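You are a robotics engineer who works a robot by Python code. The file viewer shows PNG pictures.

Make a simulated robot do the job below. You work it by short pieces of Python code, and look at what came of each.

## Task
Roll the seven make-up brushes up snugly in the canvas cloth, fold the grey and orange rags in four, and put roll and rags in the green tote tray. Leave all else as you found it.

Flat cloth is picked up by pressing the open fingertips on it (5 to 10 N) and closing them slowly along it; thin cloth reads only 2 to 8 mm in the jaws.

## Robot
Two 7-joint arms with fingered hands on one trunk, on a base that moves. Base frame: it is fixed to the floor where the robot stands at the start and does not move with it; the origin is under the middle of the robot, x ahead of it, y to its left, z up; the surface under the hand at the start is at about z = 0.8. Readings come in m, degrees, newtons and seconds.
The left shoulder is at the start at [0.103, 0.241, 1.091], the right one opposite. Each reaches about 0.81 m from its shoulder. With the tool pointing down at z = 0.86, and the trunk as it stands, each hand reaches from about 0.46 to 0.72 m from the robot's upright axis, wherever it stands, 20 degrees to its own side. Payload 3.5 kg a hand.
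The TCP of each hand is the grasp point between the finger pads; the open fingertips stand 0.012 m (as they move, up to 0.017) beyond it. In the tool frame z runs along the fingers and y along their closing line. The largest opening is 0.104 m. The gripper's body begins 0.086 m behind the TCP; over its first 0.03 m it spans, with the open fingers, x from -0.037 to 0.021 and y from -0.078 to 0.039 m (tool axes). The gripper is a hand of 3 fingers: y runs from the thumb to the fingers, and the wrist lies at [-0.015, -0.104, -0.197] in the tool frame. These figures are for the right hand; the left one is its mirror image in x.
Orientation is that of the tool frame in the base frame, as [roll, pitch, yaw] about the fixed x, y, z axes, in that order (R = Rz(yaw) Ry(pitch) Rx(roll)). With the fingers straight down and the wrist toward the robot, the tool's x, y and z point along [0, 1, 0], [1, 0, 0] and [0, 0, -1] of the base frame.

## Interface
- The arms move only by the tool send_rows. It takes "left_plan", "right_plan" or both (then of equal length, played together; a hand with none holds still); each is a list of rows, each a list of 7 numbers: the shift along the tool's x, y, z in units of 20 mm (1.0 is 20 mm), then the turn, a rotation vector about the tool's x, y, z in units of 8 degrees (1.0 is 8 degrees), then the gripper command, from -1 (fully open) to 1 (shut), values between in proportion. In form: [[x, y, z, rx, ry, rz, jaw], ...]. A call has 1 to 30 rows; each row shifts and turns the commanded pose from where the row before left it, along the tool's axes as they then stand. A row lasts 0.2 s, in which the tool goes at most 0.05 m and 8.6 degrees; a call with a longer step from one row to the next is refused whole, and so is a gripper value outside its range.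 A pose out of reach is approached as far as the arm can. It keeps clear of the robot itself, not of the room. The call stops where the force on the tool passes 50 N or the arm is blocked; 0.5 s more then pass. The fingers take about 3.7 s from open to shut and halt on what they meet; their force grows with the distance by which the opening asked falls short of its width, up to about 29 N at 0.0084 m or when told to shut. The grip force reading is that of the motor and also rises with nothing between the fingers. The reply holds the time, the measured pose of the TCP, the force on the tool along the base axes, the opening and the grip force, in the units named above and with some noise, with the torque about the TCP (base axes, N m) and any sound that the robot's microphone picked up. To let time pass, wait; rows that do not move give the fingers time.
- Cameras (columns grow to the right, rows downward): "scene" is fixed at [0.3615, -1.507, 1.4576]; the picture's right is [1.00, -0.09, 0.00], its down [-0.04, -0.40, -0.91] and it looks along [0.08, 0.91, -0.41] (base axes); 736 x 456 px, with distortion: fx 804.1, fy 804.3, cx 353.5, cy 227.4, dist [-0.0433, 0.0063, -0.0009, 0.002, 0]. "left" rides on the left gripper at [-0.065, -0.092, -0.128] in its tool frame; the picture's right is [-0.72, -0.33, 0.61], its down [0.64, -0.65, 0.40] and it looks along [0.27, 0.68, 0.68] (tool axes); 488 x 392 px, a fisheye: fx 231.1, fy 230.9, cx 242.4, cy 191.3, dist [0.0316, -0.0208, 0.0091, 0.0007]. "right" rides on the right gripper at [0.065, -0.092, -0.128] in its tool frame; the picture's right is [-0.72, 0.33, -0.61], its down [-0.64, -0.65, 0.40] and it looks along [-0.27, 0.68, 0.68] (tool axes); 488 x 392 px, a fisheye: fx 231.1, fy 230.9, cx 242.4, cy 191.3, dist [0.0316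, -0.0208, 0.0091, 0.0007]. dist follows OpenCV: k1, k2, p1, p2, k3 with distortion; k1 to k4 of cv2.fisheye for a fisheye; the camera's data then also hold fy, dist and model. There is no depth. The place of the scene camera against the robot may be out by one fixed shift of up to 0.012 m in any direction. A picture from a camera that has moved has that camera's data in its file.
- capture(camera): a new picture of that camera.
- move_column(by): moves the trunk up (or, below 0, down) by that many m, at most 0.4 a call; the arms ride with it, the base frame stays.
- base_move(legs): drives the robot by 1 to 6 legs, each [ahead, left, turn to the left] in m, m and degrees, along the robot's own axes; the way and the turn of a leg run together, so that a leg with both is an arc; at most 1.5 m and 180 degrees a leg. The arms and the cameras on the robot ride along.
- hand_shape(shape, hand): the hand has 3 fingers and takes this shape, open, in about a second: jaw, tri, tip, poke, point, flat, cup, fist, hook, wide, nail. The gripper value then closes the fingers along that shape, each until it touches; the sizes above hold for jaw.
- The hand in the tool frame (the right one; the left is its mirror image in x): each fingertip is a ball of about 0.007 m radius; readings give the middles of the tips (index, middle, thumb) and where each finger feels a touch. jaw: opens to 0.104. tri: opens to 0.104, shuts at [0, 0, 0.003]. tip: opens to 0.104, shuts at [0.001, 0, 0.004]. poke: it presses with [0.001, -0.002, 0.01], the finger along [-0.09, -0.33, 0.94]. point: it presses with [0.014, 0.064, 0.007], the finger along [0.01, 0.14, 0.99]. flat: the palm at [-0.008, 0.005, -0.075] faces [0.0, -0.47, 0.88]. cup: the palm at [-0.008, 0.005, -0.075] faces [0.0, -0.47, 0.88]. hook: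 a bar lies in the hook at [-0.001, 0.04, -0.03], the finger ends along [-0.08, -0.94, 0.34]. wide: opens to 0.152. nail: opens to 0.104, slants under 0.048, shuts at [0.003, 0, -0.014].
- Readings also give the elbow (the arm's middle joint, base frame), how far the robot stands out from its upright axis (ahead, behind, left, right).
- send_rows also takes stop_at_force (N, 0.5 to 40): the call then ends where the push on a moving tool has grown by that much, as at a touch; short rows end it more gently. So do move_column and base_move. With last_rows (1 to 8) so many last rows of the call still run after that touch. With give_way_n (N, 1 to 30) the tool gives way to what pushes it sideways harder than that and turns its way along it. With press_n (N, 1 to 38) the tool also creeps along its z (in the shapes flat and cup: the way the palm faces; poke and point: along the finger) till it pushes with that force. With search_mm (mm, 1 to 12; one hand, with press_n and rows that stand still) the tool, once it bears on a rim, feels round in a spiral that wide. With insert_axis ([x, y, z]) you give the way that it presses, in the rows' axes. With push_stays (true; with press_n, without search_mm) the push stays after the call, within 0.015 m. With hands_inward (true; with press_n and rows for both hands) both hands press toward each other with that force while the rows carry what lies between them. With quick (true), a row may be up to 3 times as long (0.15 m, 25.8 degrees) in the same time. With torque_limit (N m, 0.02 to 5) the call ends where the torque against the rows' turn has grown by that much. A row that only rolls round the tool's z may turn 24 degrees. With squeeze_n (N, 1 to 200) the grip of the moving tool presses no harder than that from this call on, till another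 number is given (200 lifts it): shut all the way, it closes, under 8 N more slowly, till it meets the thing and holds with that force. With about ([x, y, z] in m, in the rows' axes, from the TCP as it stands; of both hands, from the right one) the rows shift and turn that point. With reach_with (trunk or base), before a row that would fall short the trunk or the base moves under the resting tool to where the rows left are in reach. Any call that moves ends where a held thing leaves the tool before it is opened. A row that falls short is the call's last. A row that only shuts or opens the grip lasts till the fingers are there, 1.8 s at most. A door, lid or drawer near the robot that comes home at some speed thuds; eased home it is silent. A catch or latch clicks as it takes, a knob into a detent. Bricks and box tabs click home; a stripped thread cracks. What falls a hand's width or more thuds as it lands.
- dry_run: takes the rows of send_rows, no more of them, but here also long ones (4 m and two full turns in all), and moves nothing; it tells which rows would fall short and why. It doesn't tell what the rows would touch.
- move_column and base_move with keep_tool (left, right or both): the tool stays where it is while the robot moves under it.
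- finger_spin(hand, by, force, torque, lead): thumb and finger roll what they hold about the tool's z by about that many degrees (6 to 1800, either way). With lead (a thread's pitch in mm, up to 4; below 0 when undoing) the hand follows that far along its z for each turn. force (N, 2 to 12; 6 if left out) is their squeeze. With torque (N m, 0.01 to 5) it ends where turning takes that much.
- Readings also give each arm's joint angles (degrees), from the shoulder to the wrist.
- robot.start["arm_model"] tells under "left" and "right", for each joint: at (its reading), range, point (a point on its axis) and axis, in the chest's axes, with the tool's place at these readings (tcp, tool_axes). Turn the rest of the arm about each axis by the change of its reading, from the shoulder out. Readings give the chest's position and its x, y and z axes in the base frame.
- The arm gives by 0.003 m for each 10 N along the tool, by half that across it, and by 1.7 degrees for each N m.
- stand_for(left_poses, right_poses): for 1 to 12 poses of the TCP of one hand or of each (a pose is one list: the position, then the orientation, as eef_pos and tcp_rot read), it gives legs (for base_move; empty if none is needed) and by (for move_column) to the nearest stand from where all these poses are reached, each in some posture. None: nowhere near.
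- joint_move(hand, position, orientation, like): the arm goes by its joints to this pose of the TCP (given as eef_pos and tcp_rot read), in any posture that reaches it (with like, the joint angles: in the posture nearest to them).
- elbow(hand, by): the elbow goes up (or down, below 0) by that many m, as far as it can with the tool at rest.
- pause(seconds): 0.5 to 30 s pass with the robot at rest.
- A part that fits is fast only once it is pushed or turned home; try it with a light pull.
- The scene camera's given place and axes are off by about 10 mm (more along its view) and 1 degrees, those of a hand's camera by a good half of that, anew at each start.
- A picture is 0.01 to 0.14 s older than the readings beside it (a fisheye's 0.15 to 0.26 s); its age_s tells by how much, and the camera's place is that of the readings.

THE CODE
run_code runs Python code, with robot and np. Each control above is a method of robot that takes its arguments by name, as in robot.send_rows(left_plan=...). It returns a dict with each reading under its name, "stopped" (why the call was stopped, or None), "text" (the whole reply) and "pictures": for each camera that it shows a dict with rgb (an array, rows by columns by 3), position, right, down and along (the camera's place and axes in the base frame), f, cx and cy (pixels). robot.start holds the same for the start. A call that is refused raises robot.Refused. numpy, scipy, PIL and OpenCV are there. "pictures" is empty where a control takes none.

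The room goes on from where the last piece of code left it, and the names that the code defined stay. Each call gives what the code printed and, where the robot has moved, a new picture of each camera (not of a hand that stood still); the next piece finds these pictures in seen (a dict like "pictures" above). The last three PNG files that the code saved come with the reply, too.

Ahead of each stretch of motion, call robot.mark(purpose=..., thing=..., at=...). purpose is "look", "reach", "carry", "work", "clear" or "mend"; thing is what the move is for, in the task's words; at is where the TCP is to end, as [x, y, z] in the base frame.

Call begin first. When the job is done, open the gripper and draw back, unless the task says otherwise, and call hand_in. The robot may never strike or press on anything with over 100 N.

Request:
begin()

```text
The code runs in /workdir/runs/start0.
time: 0.0
left_eef_pos: [0.5378, 0.1807, 0.9345]
left_tcp_rot: [-180.0, 0.1, 90.0]
left_force: [0.0, 0.0, 0.0]
left_torque: [0.0, 0.0, 0.0]
left_opening: 0.1036
left_finger_force: 0.0
left_shape: jaw
left_fingertips: [[-0.0067, 0.0583, 0.0025], [0.0107, 0.0587, 0.0043], [-0.0003, -0.0589, 0.0024]]
left_joint angles: [83.5, 44.0, -57.7, 121.1, 51.3, -98.0, 62.7]
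left_elbow: [0.328, 0.433, 1.026]
right_eef_pos: [0.5452, -0.1937, 0.9916]
right_tcp_rot: [180.0, 0.0, 90.0]
right_force: [0.0, 0.0, 0.0]
right_torque: [0.0, 0.0, 0.0]
right_opening: 0.1036
right_finger_force: 0.1
right_shape: jaw
right_fingertips: [[0.0064, 0.0581, 0.003], [-0.0105, 0.0595, 0.0039], [0.0005, -0.059, 0.0018]]
right_joint angles: [88.9, 42.6, -51.8, 116.9, -122.9, 103.5, -122.3]
right_elbow: [0.337, -0.428, 1.049]
trunk travel left (down, up): [-0.19, 0.564]
robot x, y, heading: [0.0028, 0.0008, 0.0]
stands out: [0.62, 0.24, 0.5, 0.5]
chest position: [0.0836, 0.0, 1.0959]
chest axes: [[0.9726, 0.0, -0.2323], [0.0, 1.0, 0.0], [0.2323, 0.0, 0.9726]]
at 0 s; pictures: scene, right, left
```

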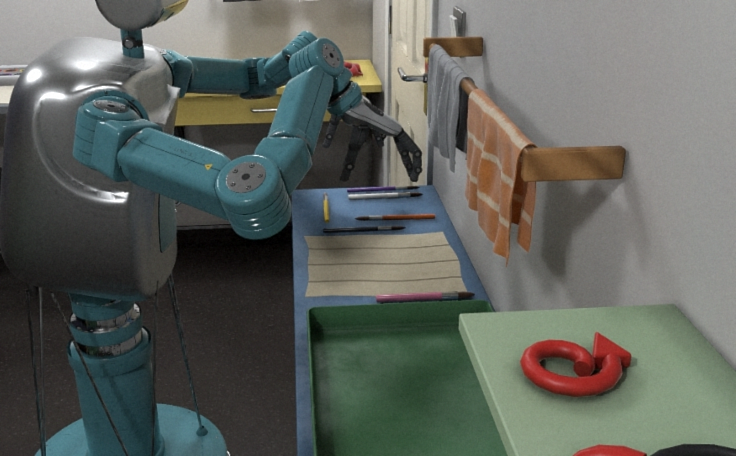

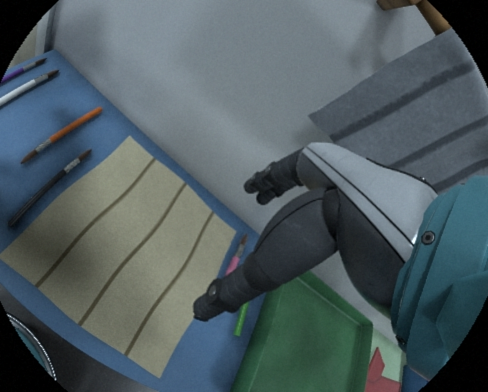

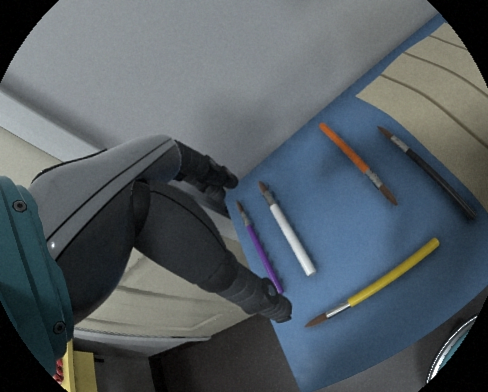

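```python
import numpy as np, cv2
from PIL import Image
print(robot.start.keys())
for k,v in robot.start['pictures'].items():
    print(k,{a:(b if a!='rgb' else b.shape) for a,b in v.items()})
print(robot.start['arm_model'])
def save(p,name,s=2,crop=None):
    im=p['rgb'] if isinstance(p,dict) else p
    if crop: im=im[crop[1]:crop[3],crop[0]:crop[2]]
    im=cv2.resize(np.ascontiguousarray(im),None,fx=s,fy=s,interpolation=cv2.INTER_CUBIC)
    Image.fromarray(im).save(name)
P0=robot.start['pictures']
save(P0['scene'],'a.png',2); save(P0['right'],'b.png',3); save(P0['left'],'c.png',3)
```

```text
dict_keys(['stopped', 'text', 'time', 'left_eef_pos', 'left_tcp_rot', 'left_force', 'left_torque', 'left_opening', 'left_finger_force', 'left_shape', 'left_fingertips', 'left_joint angles', 'left_elbow', 'right_eef_pos', 'right_tcp_rot', 'right_force', 'right_torque', 'right_opening', 'right_finger_force', 'right_shape', 'right_fingertips', 'right_joint angles', 'right_elbow', 'trunk travel left (down, up)', 'robot x, y, heading', 'stands out', 'chest position', 'chest axes', 'pictures', 'arm_model'])
scene {'position': array([ 0.3615, -1.507 ,  1.4576]), 'right': array([ 0.9962, -0.0866,  0.    ]), 'down': array([-0.0351, -0.4035, -0.9143]), 'along': array([ 0.0792,  0.9109, -0.405 ]), 'f': 804.1, 'cx': 353.5, 'cy': 227.4, 'fy': 804.3, 'dist': array([-0.0433,  0.0063, -0.0009,  0.002 ,  0.    ]), 'model': 'radial', 'age_s': 0.076, 'rgb': (456, 736, 3)}
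right {'position': array([ 0.4529, -0.1296,  1.1195]), 'right': array([ 0.3256, -0.7206,  0.6121]), 'down': array([-0.6533, -0.6395, -0.4054]), 'along': array([ 0.6836, -0.2678, -0.6789]), 'f': 231.1, 'cx': 242.4, 'cy': 191.3, 'fy': 230.9, 'dist': array([ 0.0316, -0.0208,  0.0091,  0.0007]), 'model': 'fisheye', 'age_s': 0.179, 'rgb': (392, 488, 3)}
left {'position': array([0.4447, 0.1164, 1.0629]), 'right': array([-0.3262, -0.7187, -0.614 ]), 'down': array([-0.6528,  0.6411, -0.4036]), 'along': array([ 0.6837,  0.2691, -0.6783]), 'f': 231.1, 'cx': 242.4, 'cy': 191.3, 'fy': 230.9, 'dist': array([ 0.0316, -0.0208,  0.0091,  0.0007]), 'model': 'fisheye', 'age_s': 0.212, 'rgb': (392, 488, 3)}
{'left': {'at': [83.49, 44.03, -57.67, 121.11, 51.3, -98.02, 62.69], 'range': [[-66.0, 170.0], [-23.0, 147.0], [-147.0, 147.0], [2.0, 144.0], [-164.0, 164.0], [-115.0, 115.0], [-172.0, 172.0]], 'point': [[0.02, 0.1735, 0.0], [0.02, 0.2405, 0.0], [0.0846, 0.3034, -0.0074], [0.254, 0.4327, -0.0112], [0.2973, 0.3624, 0.0329], [0.3319, 0.196, 0.1162], [0.3743, 0.1959, 0.0811]], 'axis': [[0.0, -1.0, 0.0], [0.1133, 0.0, 0.9936], [-0.7144, -0.695, 0.0815], [0.2735, -0.3845, -0.8817], [-0.1823, 0.8793, -0.44], [-0.5661, -0.4598, -0.6842], [-0.7706, 0.0005, 0.6373]], 'slides': [False, False, False, False, False, False, False], 'tcp': [0.4792, 0.1807, -0.0515], 'tool_axes': [[-0.0003, 1.0, -0.0012], [0.9727, 0.0006, 0.2319], [0.2319, -0.0011, -0.9727]]}, 'right': {'at': [88.86, 42.56, -51.78, 116.91, -122.93, 103.49, -122.28], 'range': [[-66.0, 170.0], [-23.0, 147.0], [-147.0, 147.0], [2.0, 144.0], [-164.0, 164.0], [-115.0, 115.0], [-172.0, 172.0]], 'point': [[0.02, -0.1735, 0.0], [0.02, -0.2405, 0.0], [0.0866, -0.3017, -0.0013], [0.2577, -0.4279, 0.013], [0.2971, -0.3644, 0.0695], [0.3258, -0.2088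, 0.1734], [0.3682, -0.2088, 0.1383]], 'axis': [[0.0, -1.0, 0.0], [-0.0199, 0.0, -0.9998], [0.7364, -0.6764, -0.0147], [-0.4028, -0.4557, 0.7938], [0.1514, 0.8221, 0.5488], [-0.5387, 0.5342, -0.6515], [0.7706, -0.0002, -0.6373]], 'slides': [False, False, False, False, False, False, False], 'tcp': [0.4732, -0.1937, 0.0057], 'tool_axes': [[0.0002, 1.0, 0.0], [0.9727, -0.0002, 0.232], [0.232, -0.0001, -0.9727]]}}
at 0 s; pictures: a.png, b.png, c.png
```

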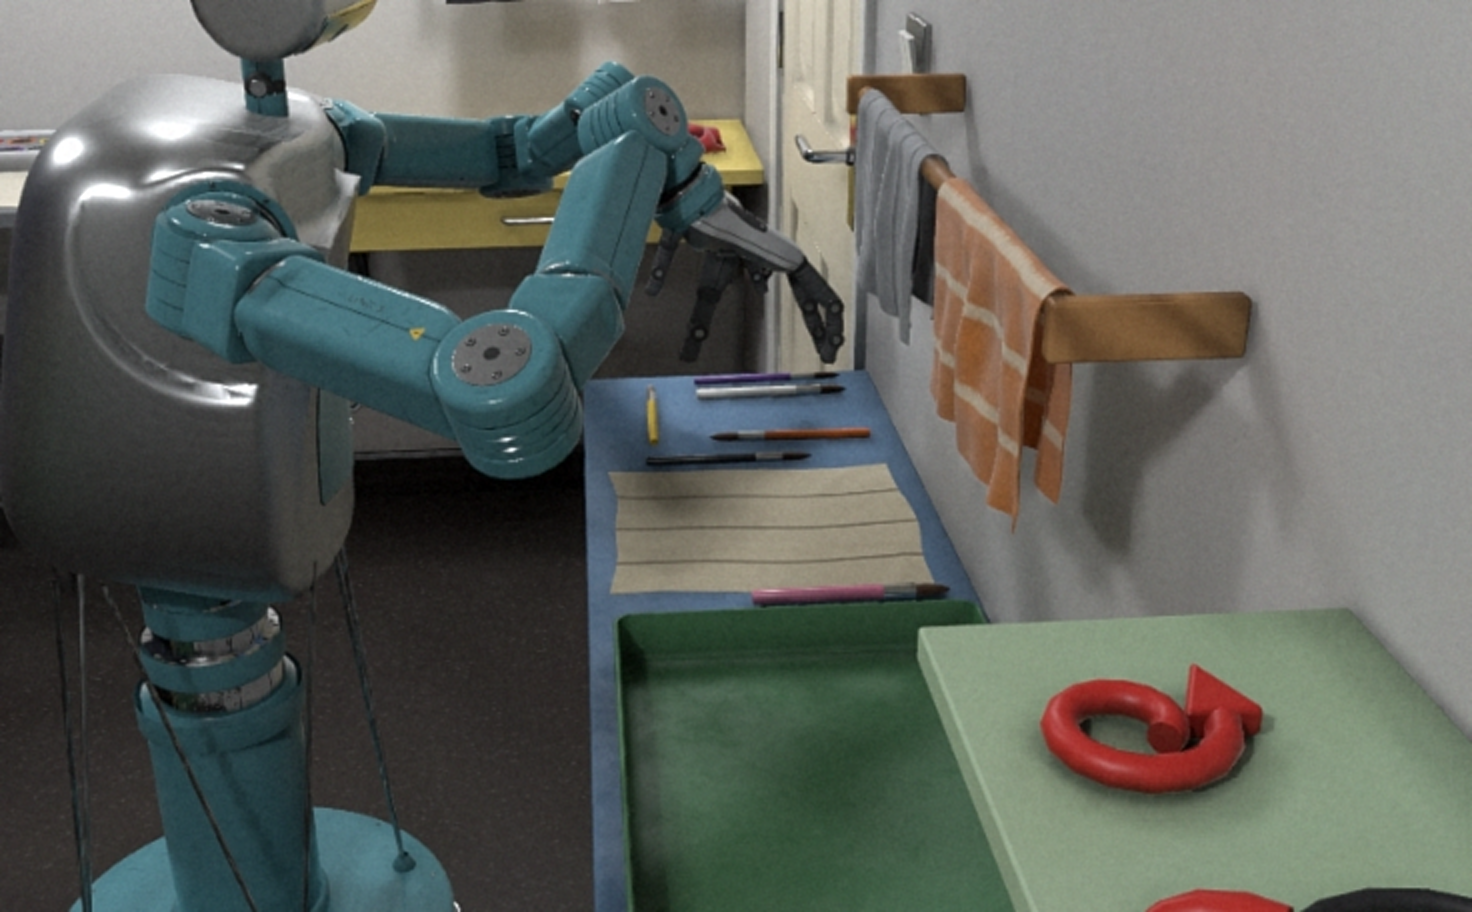

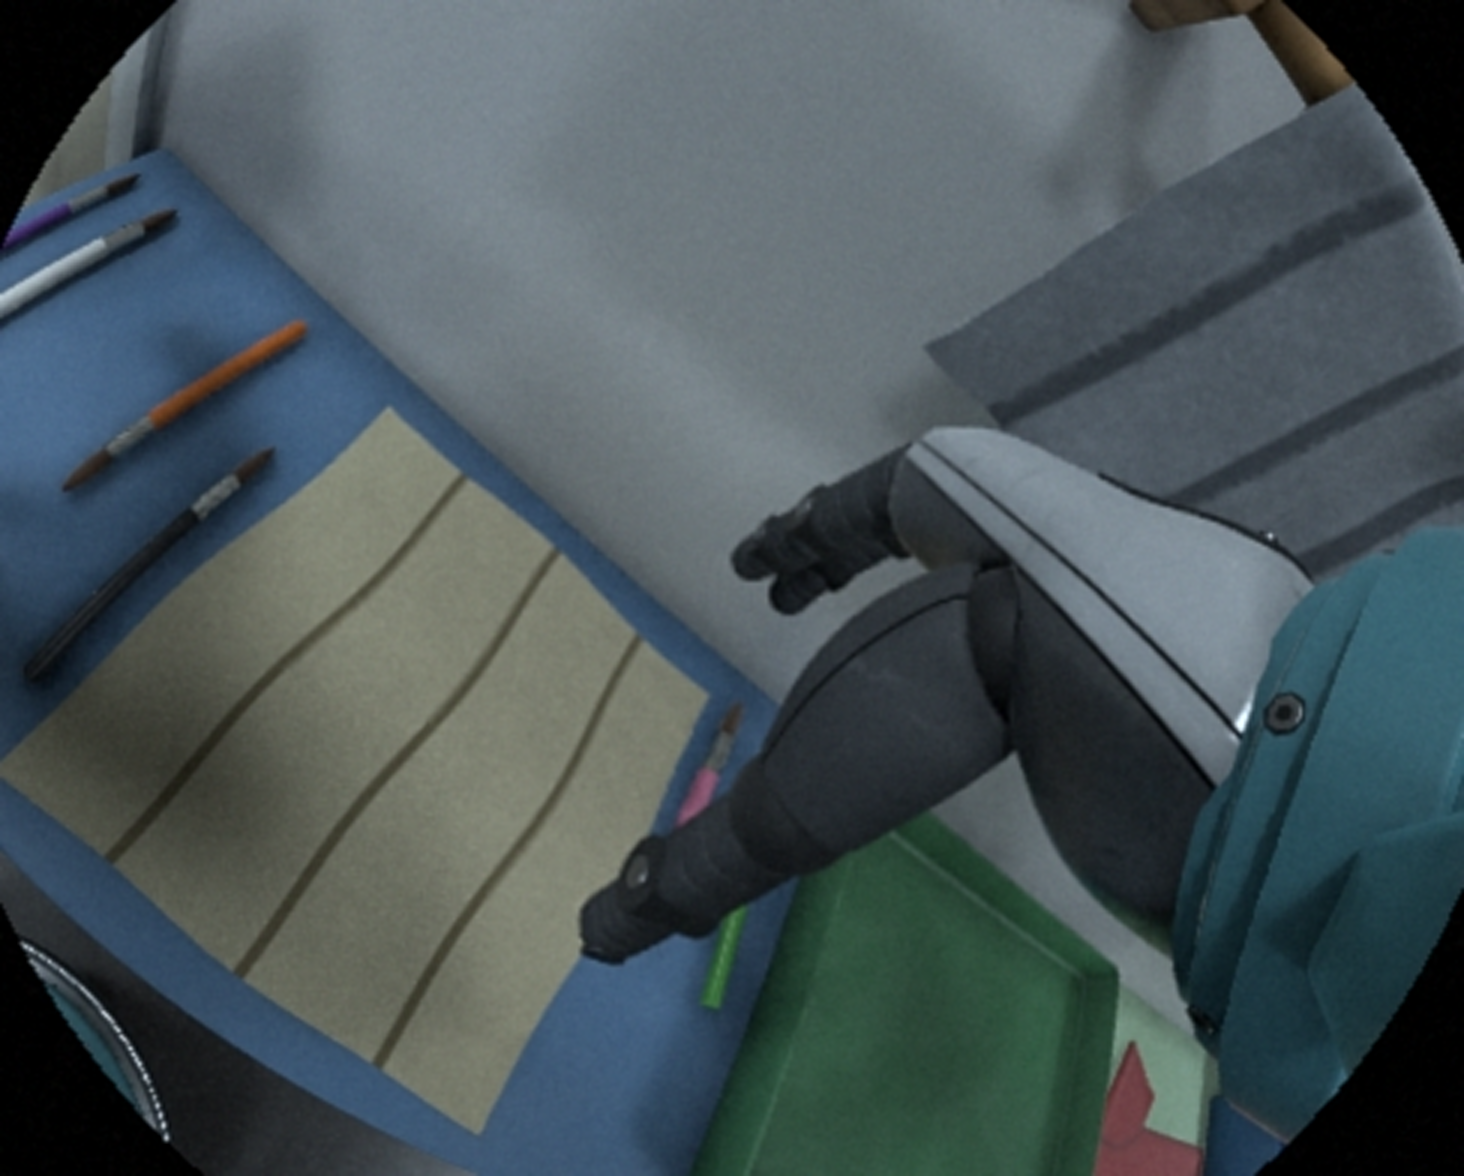

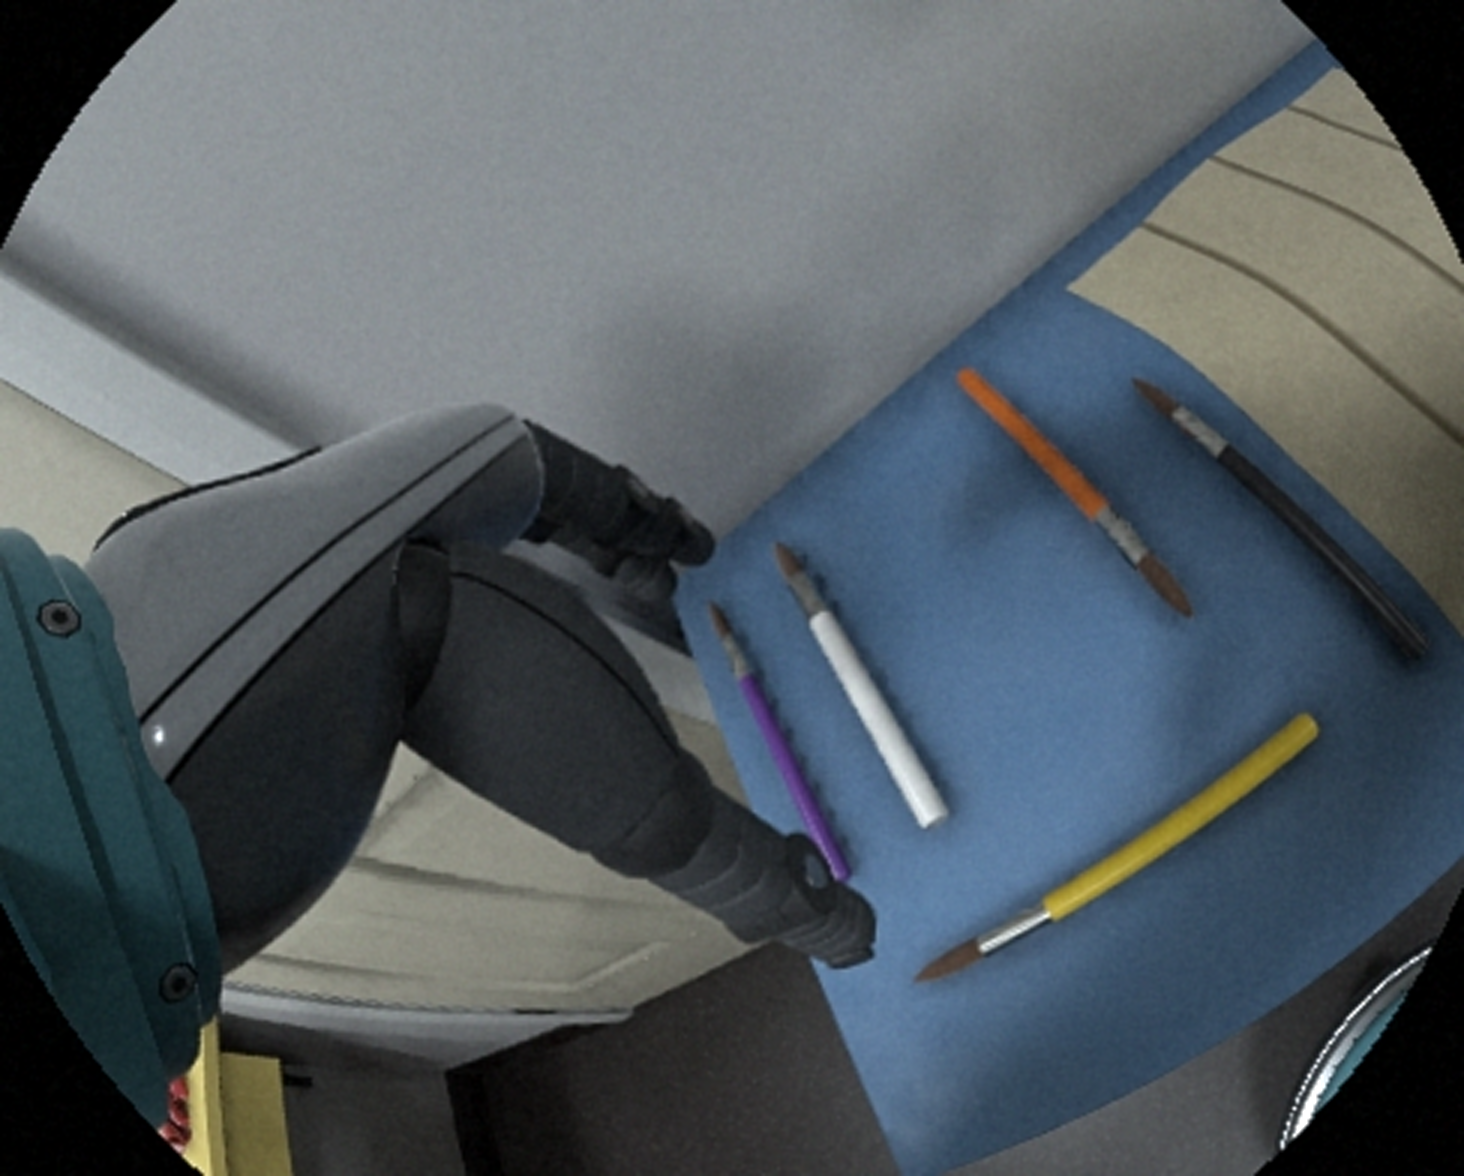

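```python
from scipy.spatial.transform import Rotation as Rot
def proj(p,X):
    X=np.asarray(X,float); d=X-p['position']
    x=d@p['right']; y=d@p['down']; z=d@p['along']
    D=p['dist']
    if p['model']=='fisheye':
        r=np.hypot(x,y); th=np.arctan2(r,z)
        td=th*(1+D[0]*th**2+D[1]*th**4+D[2]*th**6+D[3]*th**8)
        s=td/np.maximum(r,1e-9)
        return np.stack([p['cx']+p['f']*x*s,p['cy']+p['fy']*y*s],-1)
    a=x/z;b=y/z;r2=a*a+b*b
    k=1+D[0]*r2+D[1]*r2**2+D[4]*r2**3
    u=a*k+2*D[2]*a*b+D[3]*(r2+2*a*a); v=b*k+D[2]*(r2+2*b*b)+2*D[3]*a*b
    return np.stack([p['cx']+p['f']*u,p['cy']+p['fy']*v],-1)
def ray(p,u,v):
    K=np.array([[p['f'],0,p['cx']],[0,p['fy'],p['cy']],[0,0,1]])
    if p['model']=='fisheye':
        a=(u-p['cx'])/p['f'];b=(v-p['cy'])/p['fy'];td=np.hypot(a,b);th=td;D=p['dist']
        for i in range(30):
            th=td/(1+D[0]*th**2+D[1]*th**4+D[2]*th**6+D[3]*th**8)
        c=np.array([a/td*np.sin(th),b/td*np.sin(th),np.cos(th)])
    else:
        q=cv2.undistortPoints(np.array([[[u,v]]],float),K,np.array(p['dist']))[0,0]
        c=np.array([q[0],q[1],1]);c/=np.linalg.norm(c)
    return c[0]*p['right']+c[1]*p['down']+c[2]*p['along']
def onp(p,u,v,val,ax=2):
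    d=ray(p,u,v);t=(val-p['position'][ax])/d[ax];return p['position']+t*d
def tri(obs):
    A=np.zeros((3,3));b=np.zeros(3)
    for p,u,v in obs:
        d=ray(p,u,v);M=np.eye(3)-np.outer(d,d);A+=M;b+=M@p['position']
    X=np.linalg.solve(A,b)
    return X,[np.round(proj(p,X)-[u,v],1) for p,u,v in obs]
def top(p,z=0.8,xr=(0.3,0.8),yr=(-0.55,0.45),s=1400,grid=0.05):
    # up = +x, left=+y
    H=int((xr[1]-xr[0])*s);W=int((yr[1]-yr[0])*s)
    jj,ii=np.meshgrid(np.arange(W),np.arange(H))
    X=np.stack([xr[1]-ii/s,yr[1]-jj/s,np.full(ii.shape,z)],-1)
    uv=proj(p,X).astype(np.float32)
    im=cv2.remap(np.ascontiguousarray(p['rgb']),uv[...,0],uv[...,1],cv2.INTER_CUBIC)
    if grid:
        ov=im.copy()
        for x in np.arange(np.ceil(xr[0]/grid)*grid,xr[1],grid):
            i=int(round((xr[1]-x)*s));cv2.line(ov,(0,i),(W,i),(255,255,255),1);cv2.putText(im,'%.2f'%x,(2,i-2),0,0.45,(255,255,0),1);cv2.putText(ov,'%.2f'%x,(2,i-2),0,0.45,(255,255,0),1)
        for y in np.arange(np.ceil(yr[0]/grid)*grid,yr[1],grid):
            j=int(round((yr[1]-y)*s));cv2.line(ov,(j,0),(j,H),(255,255,255),1);cv2.putText(im,'%.2f'%y,(j+2,12),0,0.45,(255,255,0),1);cv2.putText(ov,'%.2f'%y,(j+2,12),0,0.45,(255,255,0),1)
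        im=cv2.addWeighted(im,0.75,ov,0.25,0)
    return im
def put(im,n): Image.fromarray(im).save(n)
for k,n in zip(['scene','right','left'],'abc'): put(top(P0[k]),n+'.png')
S,Rr,L=P0['scene'],P0['right'],P0['left']
print('cloth far-left',tri([(S,887/2,465/2),(Rr,390/3,406/3),(L,1067/3,289/3)]))
print(tri([(Rr,390/3,406/3),(L,1067/3,289/3)]))
print('orange end',tri([(Rr,305/3,327/3),(L,962/3,373/3)]))
print('orange tip',tri([(Rr,64/3,490/3),(L,1192/3,617/3)]))
print('black tip',tri([(Rr,274/3,450/3),(L,1132/3,380/3)]))
print('black end',tri([(Rr,30/3,675/3),(L,1420/3,652/3)]))
print('white tip',tri([(Rr,177/3,212/3),(L,778/3,544/3)]))
print('cloth far right',tri([(Rr,710/3,696/3),(L,1335/3,68/3)]))
```

```text
cloth far-left (array([ 0.69092862, -0.02499937,  0.79286766]), [array([ 7.7, -6. ]), array([-3.7,  3.2]), array([6.3, 4.1])])
(array([ 0.70246055, -0.02439018,  0.79454809]), [array([ 0.6, -1. ]), array([0.9, 0.7])])
orange end (array([0.70454471, 0.05127557, 0.79546812]), [array([ 1. , -1.8]), array([1.9, 1.4])])
orange tip (array([0.53195671, 0.05984189, 0.79079266]), [array([-0., -0.]), array([ 0., -0.])])
black tip (array([ 0.63029674, -0.00108945,  0.79452025]), [array([ 0.8, -1.3]), array([1.3, 1. ])])
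black end (array([0.45956548, 0.00288877, 0.79277534]), [array([-0.6,  0.7]), array([-0.8, -0.9])])
white tip (array([0.7040547, 0.1873348, 0.791181 ]), [array([ 1. , -1.9]), array([2. , 1.4])])
cloth far right (array([ 0.68633398, -0.28112616,  0.80003343]), [array([ 0.1, -0.2]), array([0.1, 0.1])])
at 0 s; pictures: a.png, b.png, c.png
```

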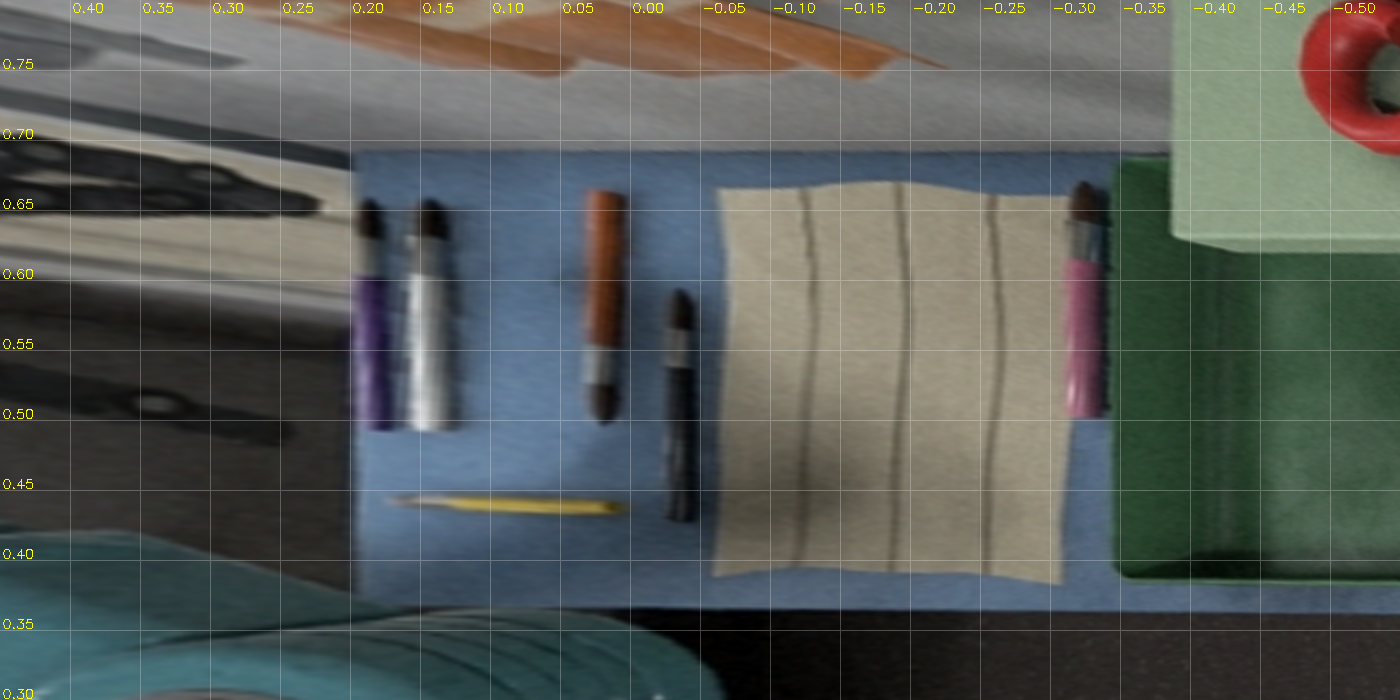

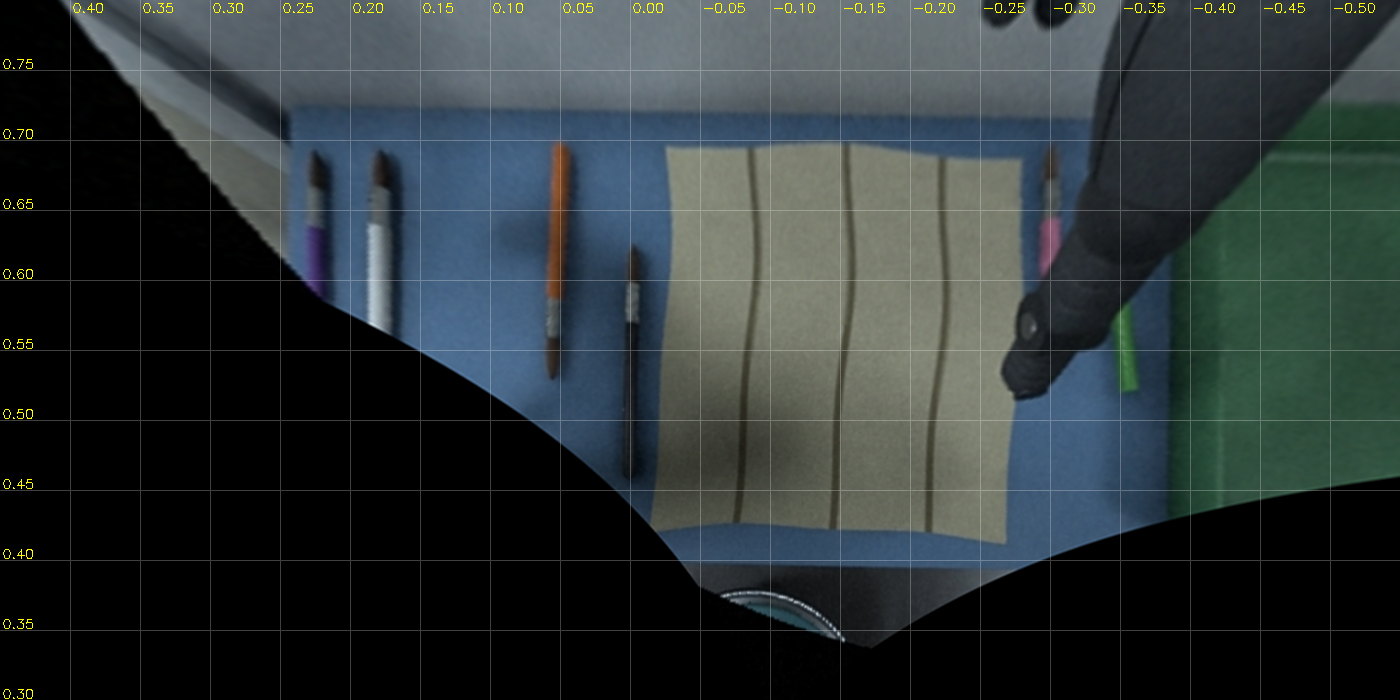

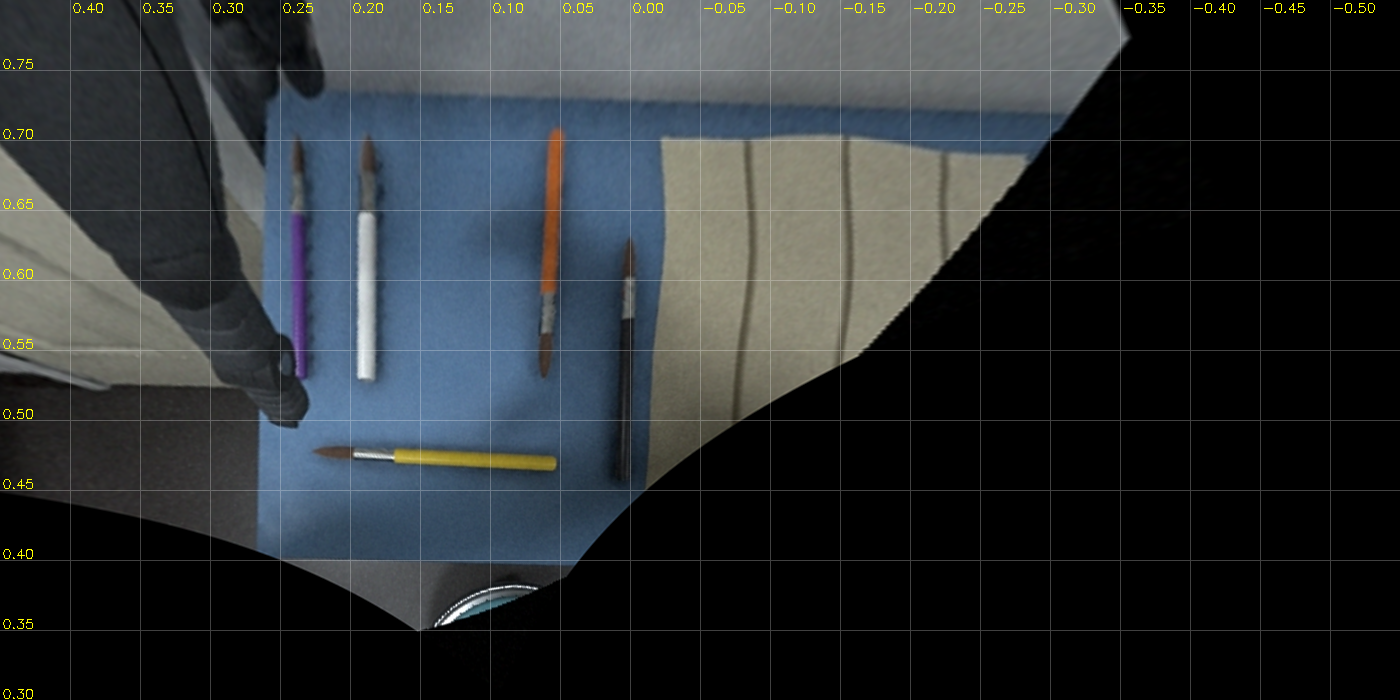

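```python
def cap(cam,n=6):
    ims=[]
    for i in range(n):
        r=robot.capture(camera=cam); p=r['pictures'][cam]; ims.append(p['rgb'].astype(float))
    p=dict(p); p['rgb']=np.clip(np.mean(ims,0),0,255).astype(np.uint8); return p
S=cap('scene',8);Rr=cap('right',8);L=cap('left',8)
def zoom(p,crop,s=4,step=20,gam=1.0):
    im=p['rgb'][crop[1]:crop[3],crop[0]:crop[2]]
    im=(255*(im/255.)**gam).astype(np.uint8)
    im=cv2.resize(np.ascontiguousarray(im),None,fx=s,fy=s,interpolation=cv2.INTER_CUBIC)
    if step:
        for u in range((crop[0]//step+1)*step,crop[2],step):
            j=int((u-crop[0]+0.5)*s);cv2.line(im,(j,0),(j,8),(255,255,0),1);cv2.putText(im,str(u),(j-12,20),0,0.4,(255,255,0),1)
        for v in range((crop[1]//step+1)*step,crop[3],step):
            i=int((v-crop[1]+0.5)*s);cv2.line(im,(0,i),(8,i),(255,255,0),1);cv2.putText(im,str(v),(10,i+4),0,0.4,(255,255,0),1)
    return im
put(zoom(S,(400,0,650,280),4,gam=0.8),'a.png')
put(zoom(S,(280,170,520,340),6,gam=0.8),'b.png')
put(zoom(Rr,(280,0,488,220),5,gam=0.7),'c.png')
print(Rr['position'],L['position'])
```

```text
[ 0.4529 -0.1296  1.1195] [0.4447 0.1164 1.0629]
at 0 s; pictures: a.png, b.png, c.png
```

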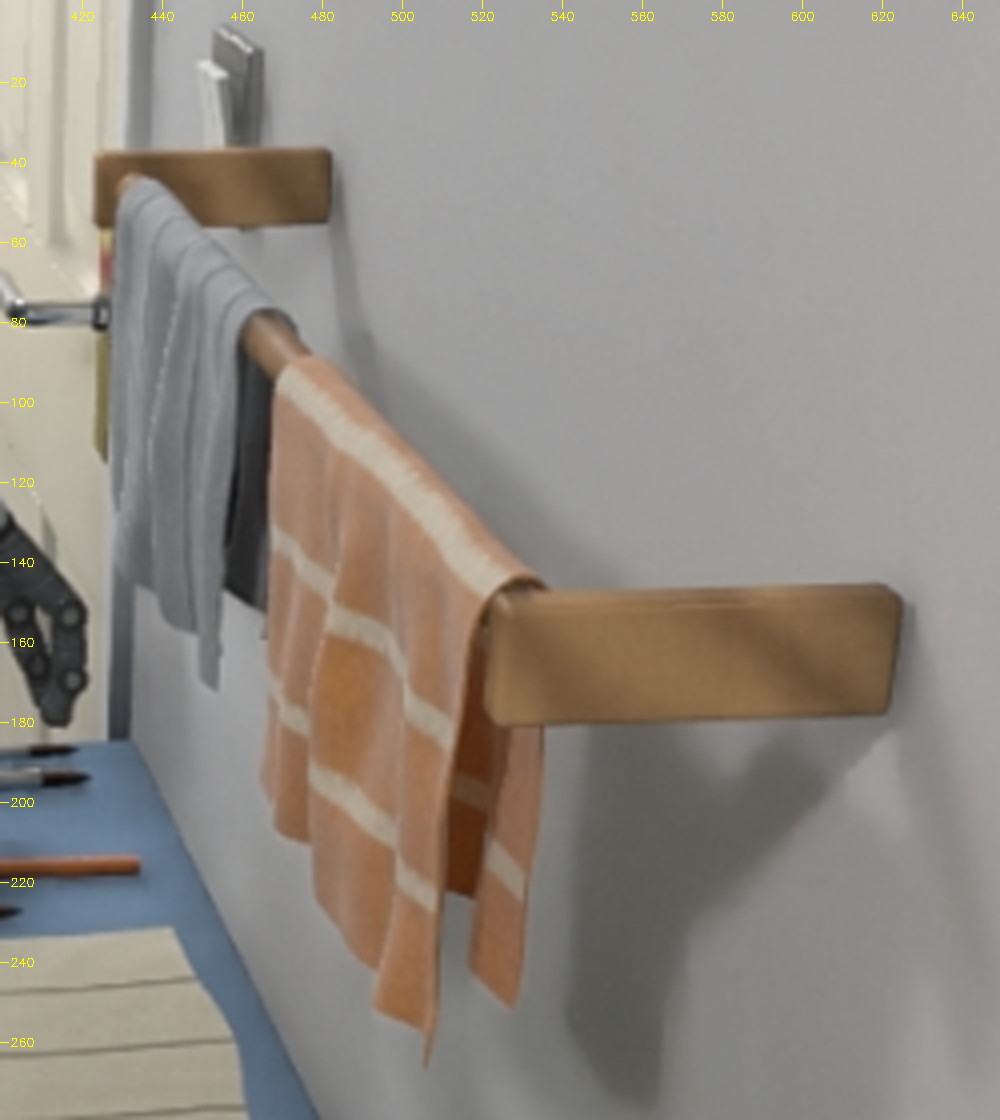

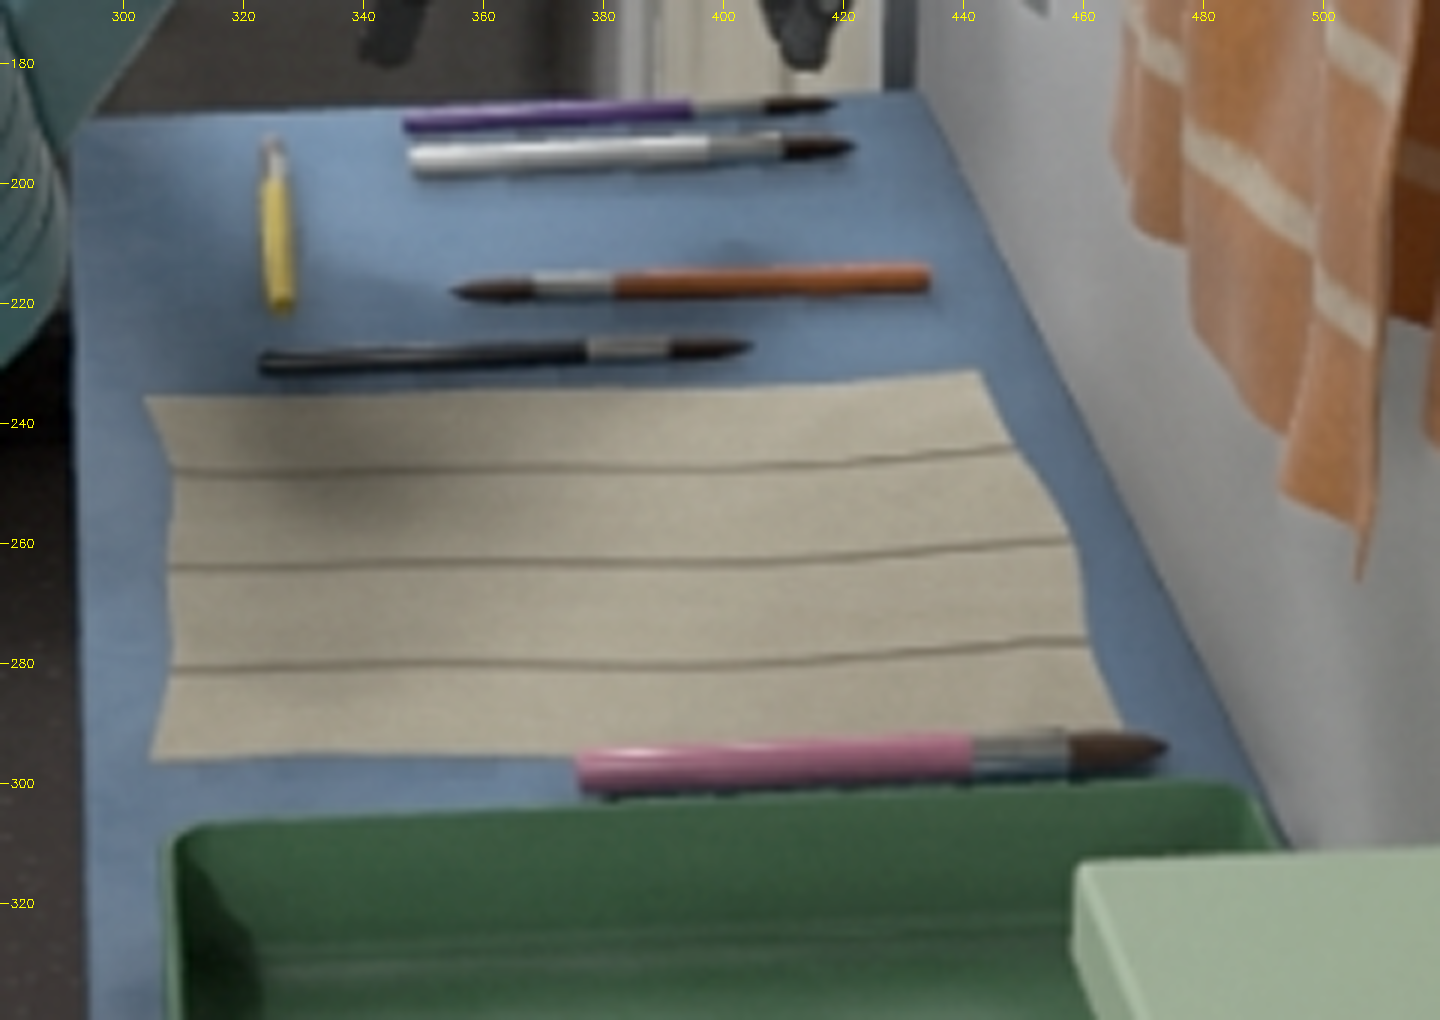

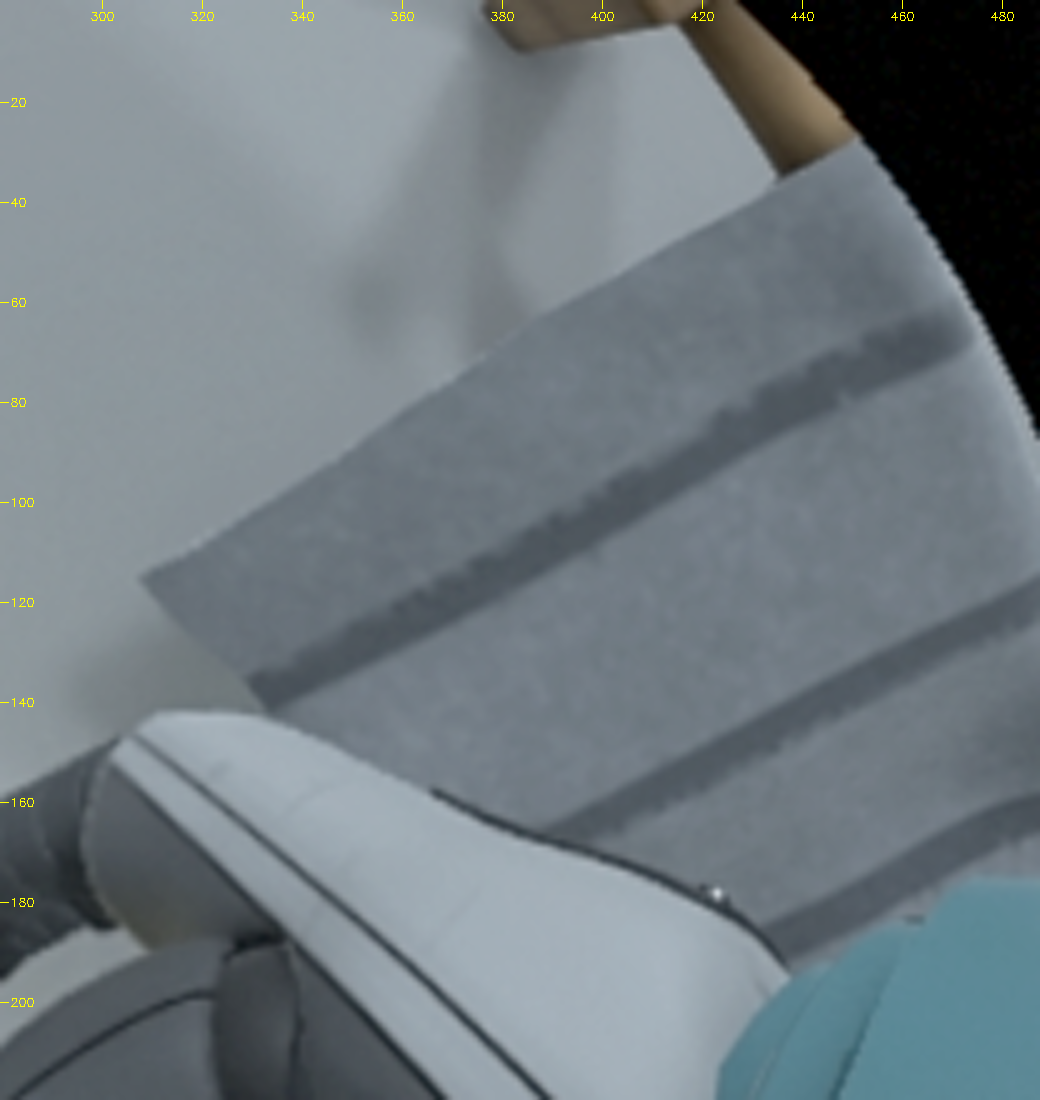

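```python
def pose(r,h):
    return np.array(r[h+'_eef_pos']),Rot.from_euler('xyz',r[h+'_tcp_rot'],degrees=True).as_matrix()
def tips(r,h):
    p,R=pose(r,h);return p+np.array(r[h+'_fingertips'])@R.T
for h,c in (('right',Rr),('left',L)):
    print(h,proj(c,tips(robot.start,h)),proj(S,tips(robot.start,h)))
put(zoom(Rr,(0,30,280,240),5,gam=0.7),'a.png')
put(zoom(Rr,(100,160,400,392),5,gam=0.7),'b.png')
put(zoom(L,(200,70,488,392),4,gam=0.7),'c.png')
```

```text
right [[254.01671398 182.06996728]
 [266.71248209 193.42336937]
 [204.98896007 308.94404872]] [[425.64775799 163.46206755]
 [428.06472326 167.15167543]
 [359.52848428 165.880282  ]]
left [[230.83193355 181.22056506]
 [218.79748367 194.04046331]
 [280.16845589 307.78131521]] [[393.71995445 133.43118263]
 [392.84382272 131.88777579]
 [340.19281953 133.92483226]]
at 0 s; pictures: a.png, b.png, c.png
```

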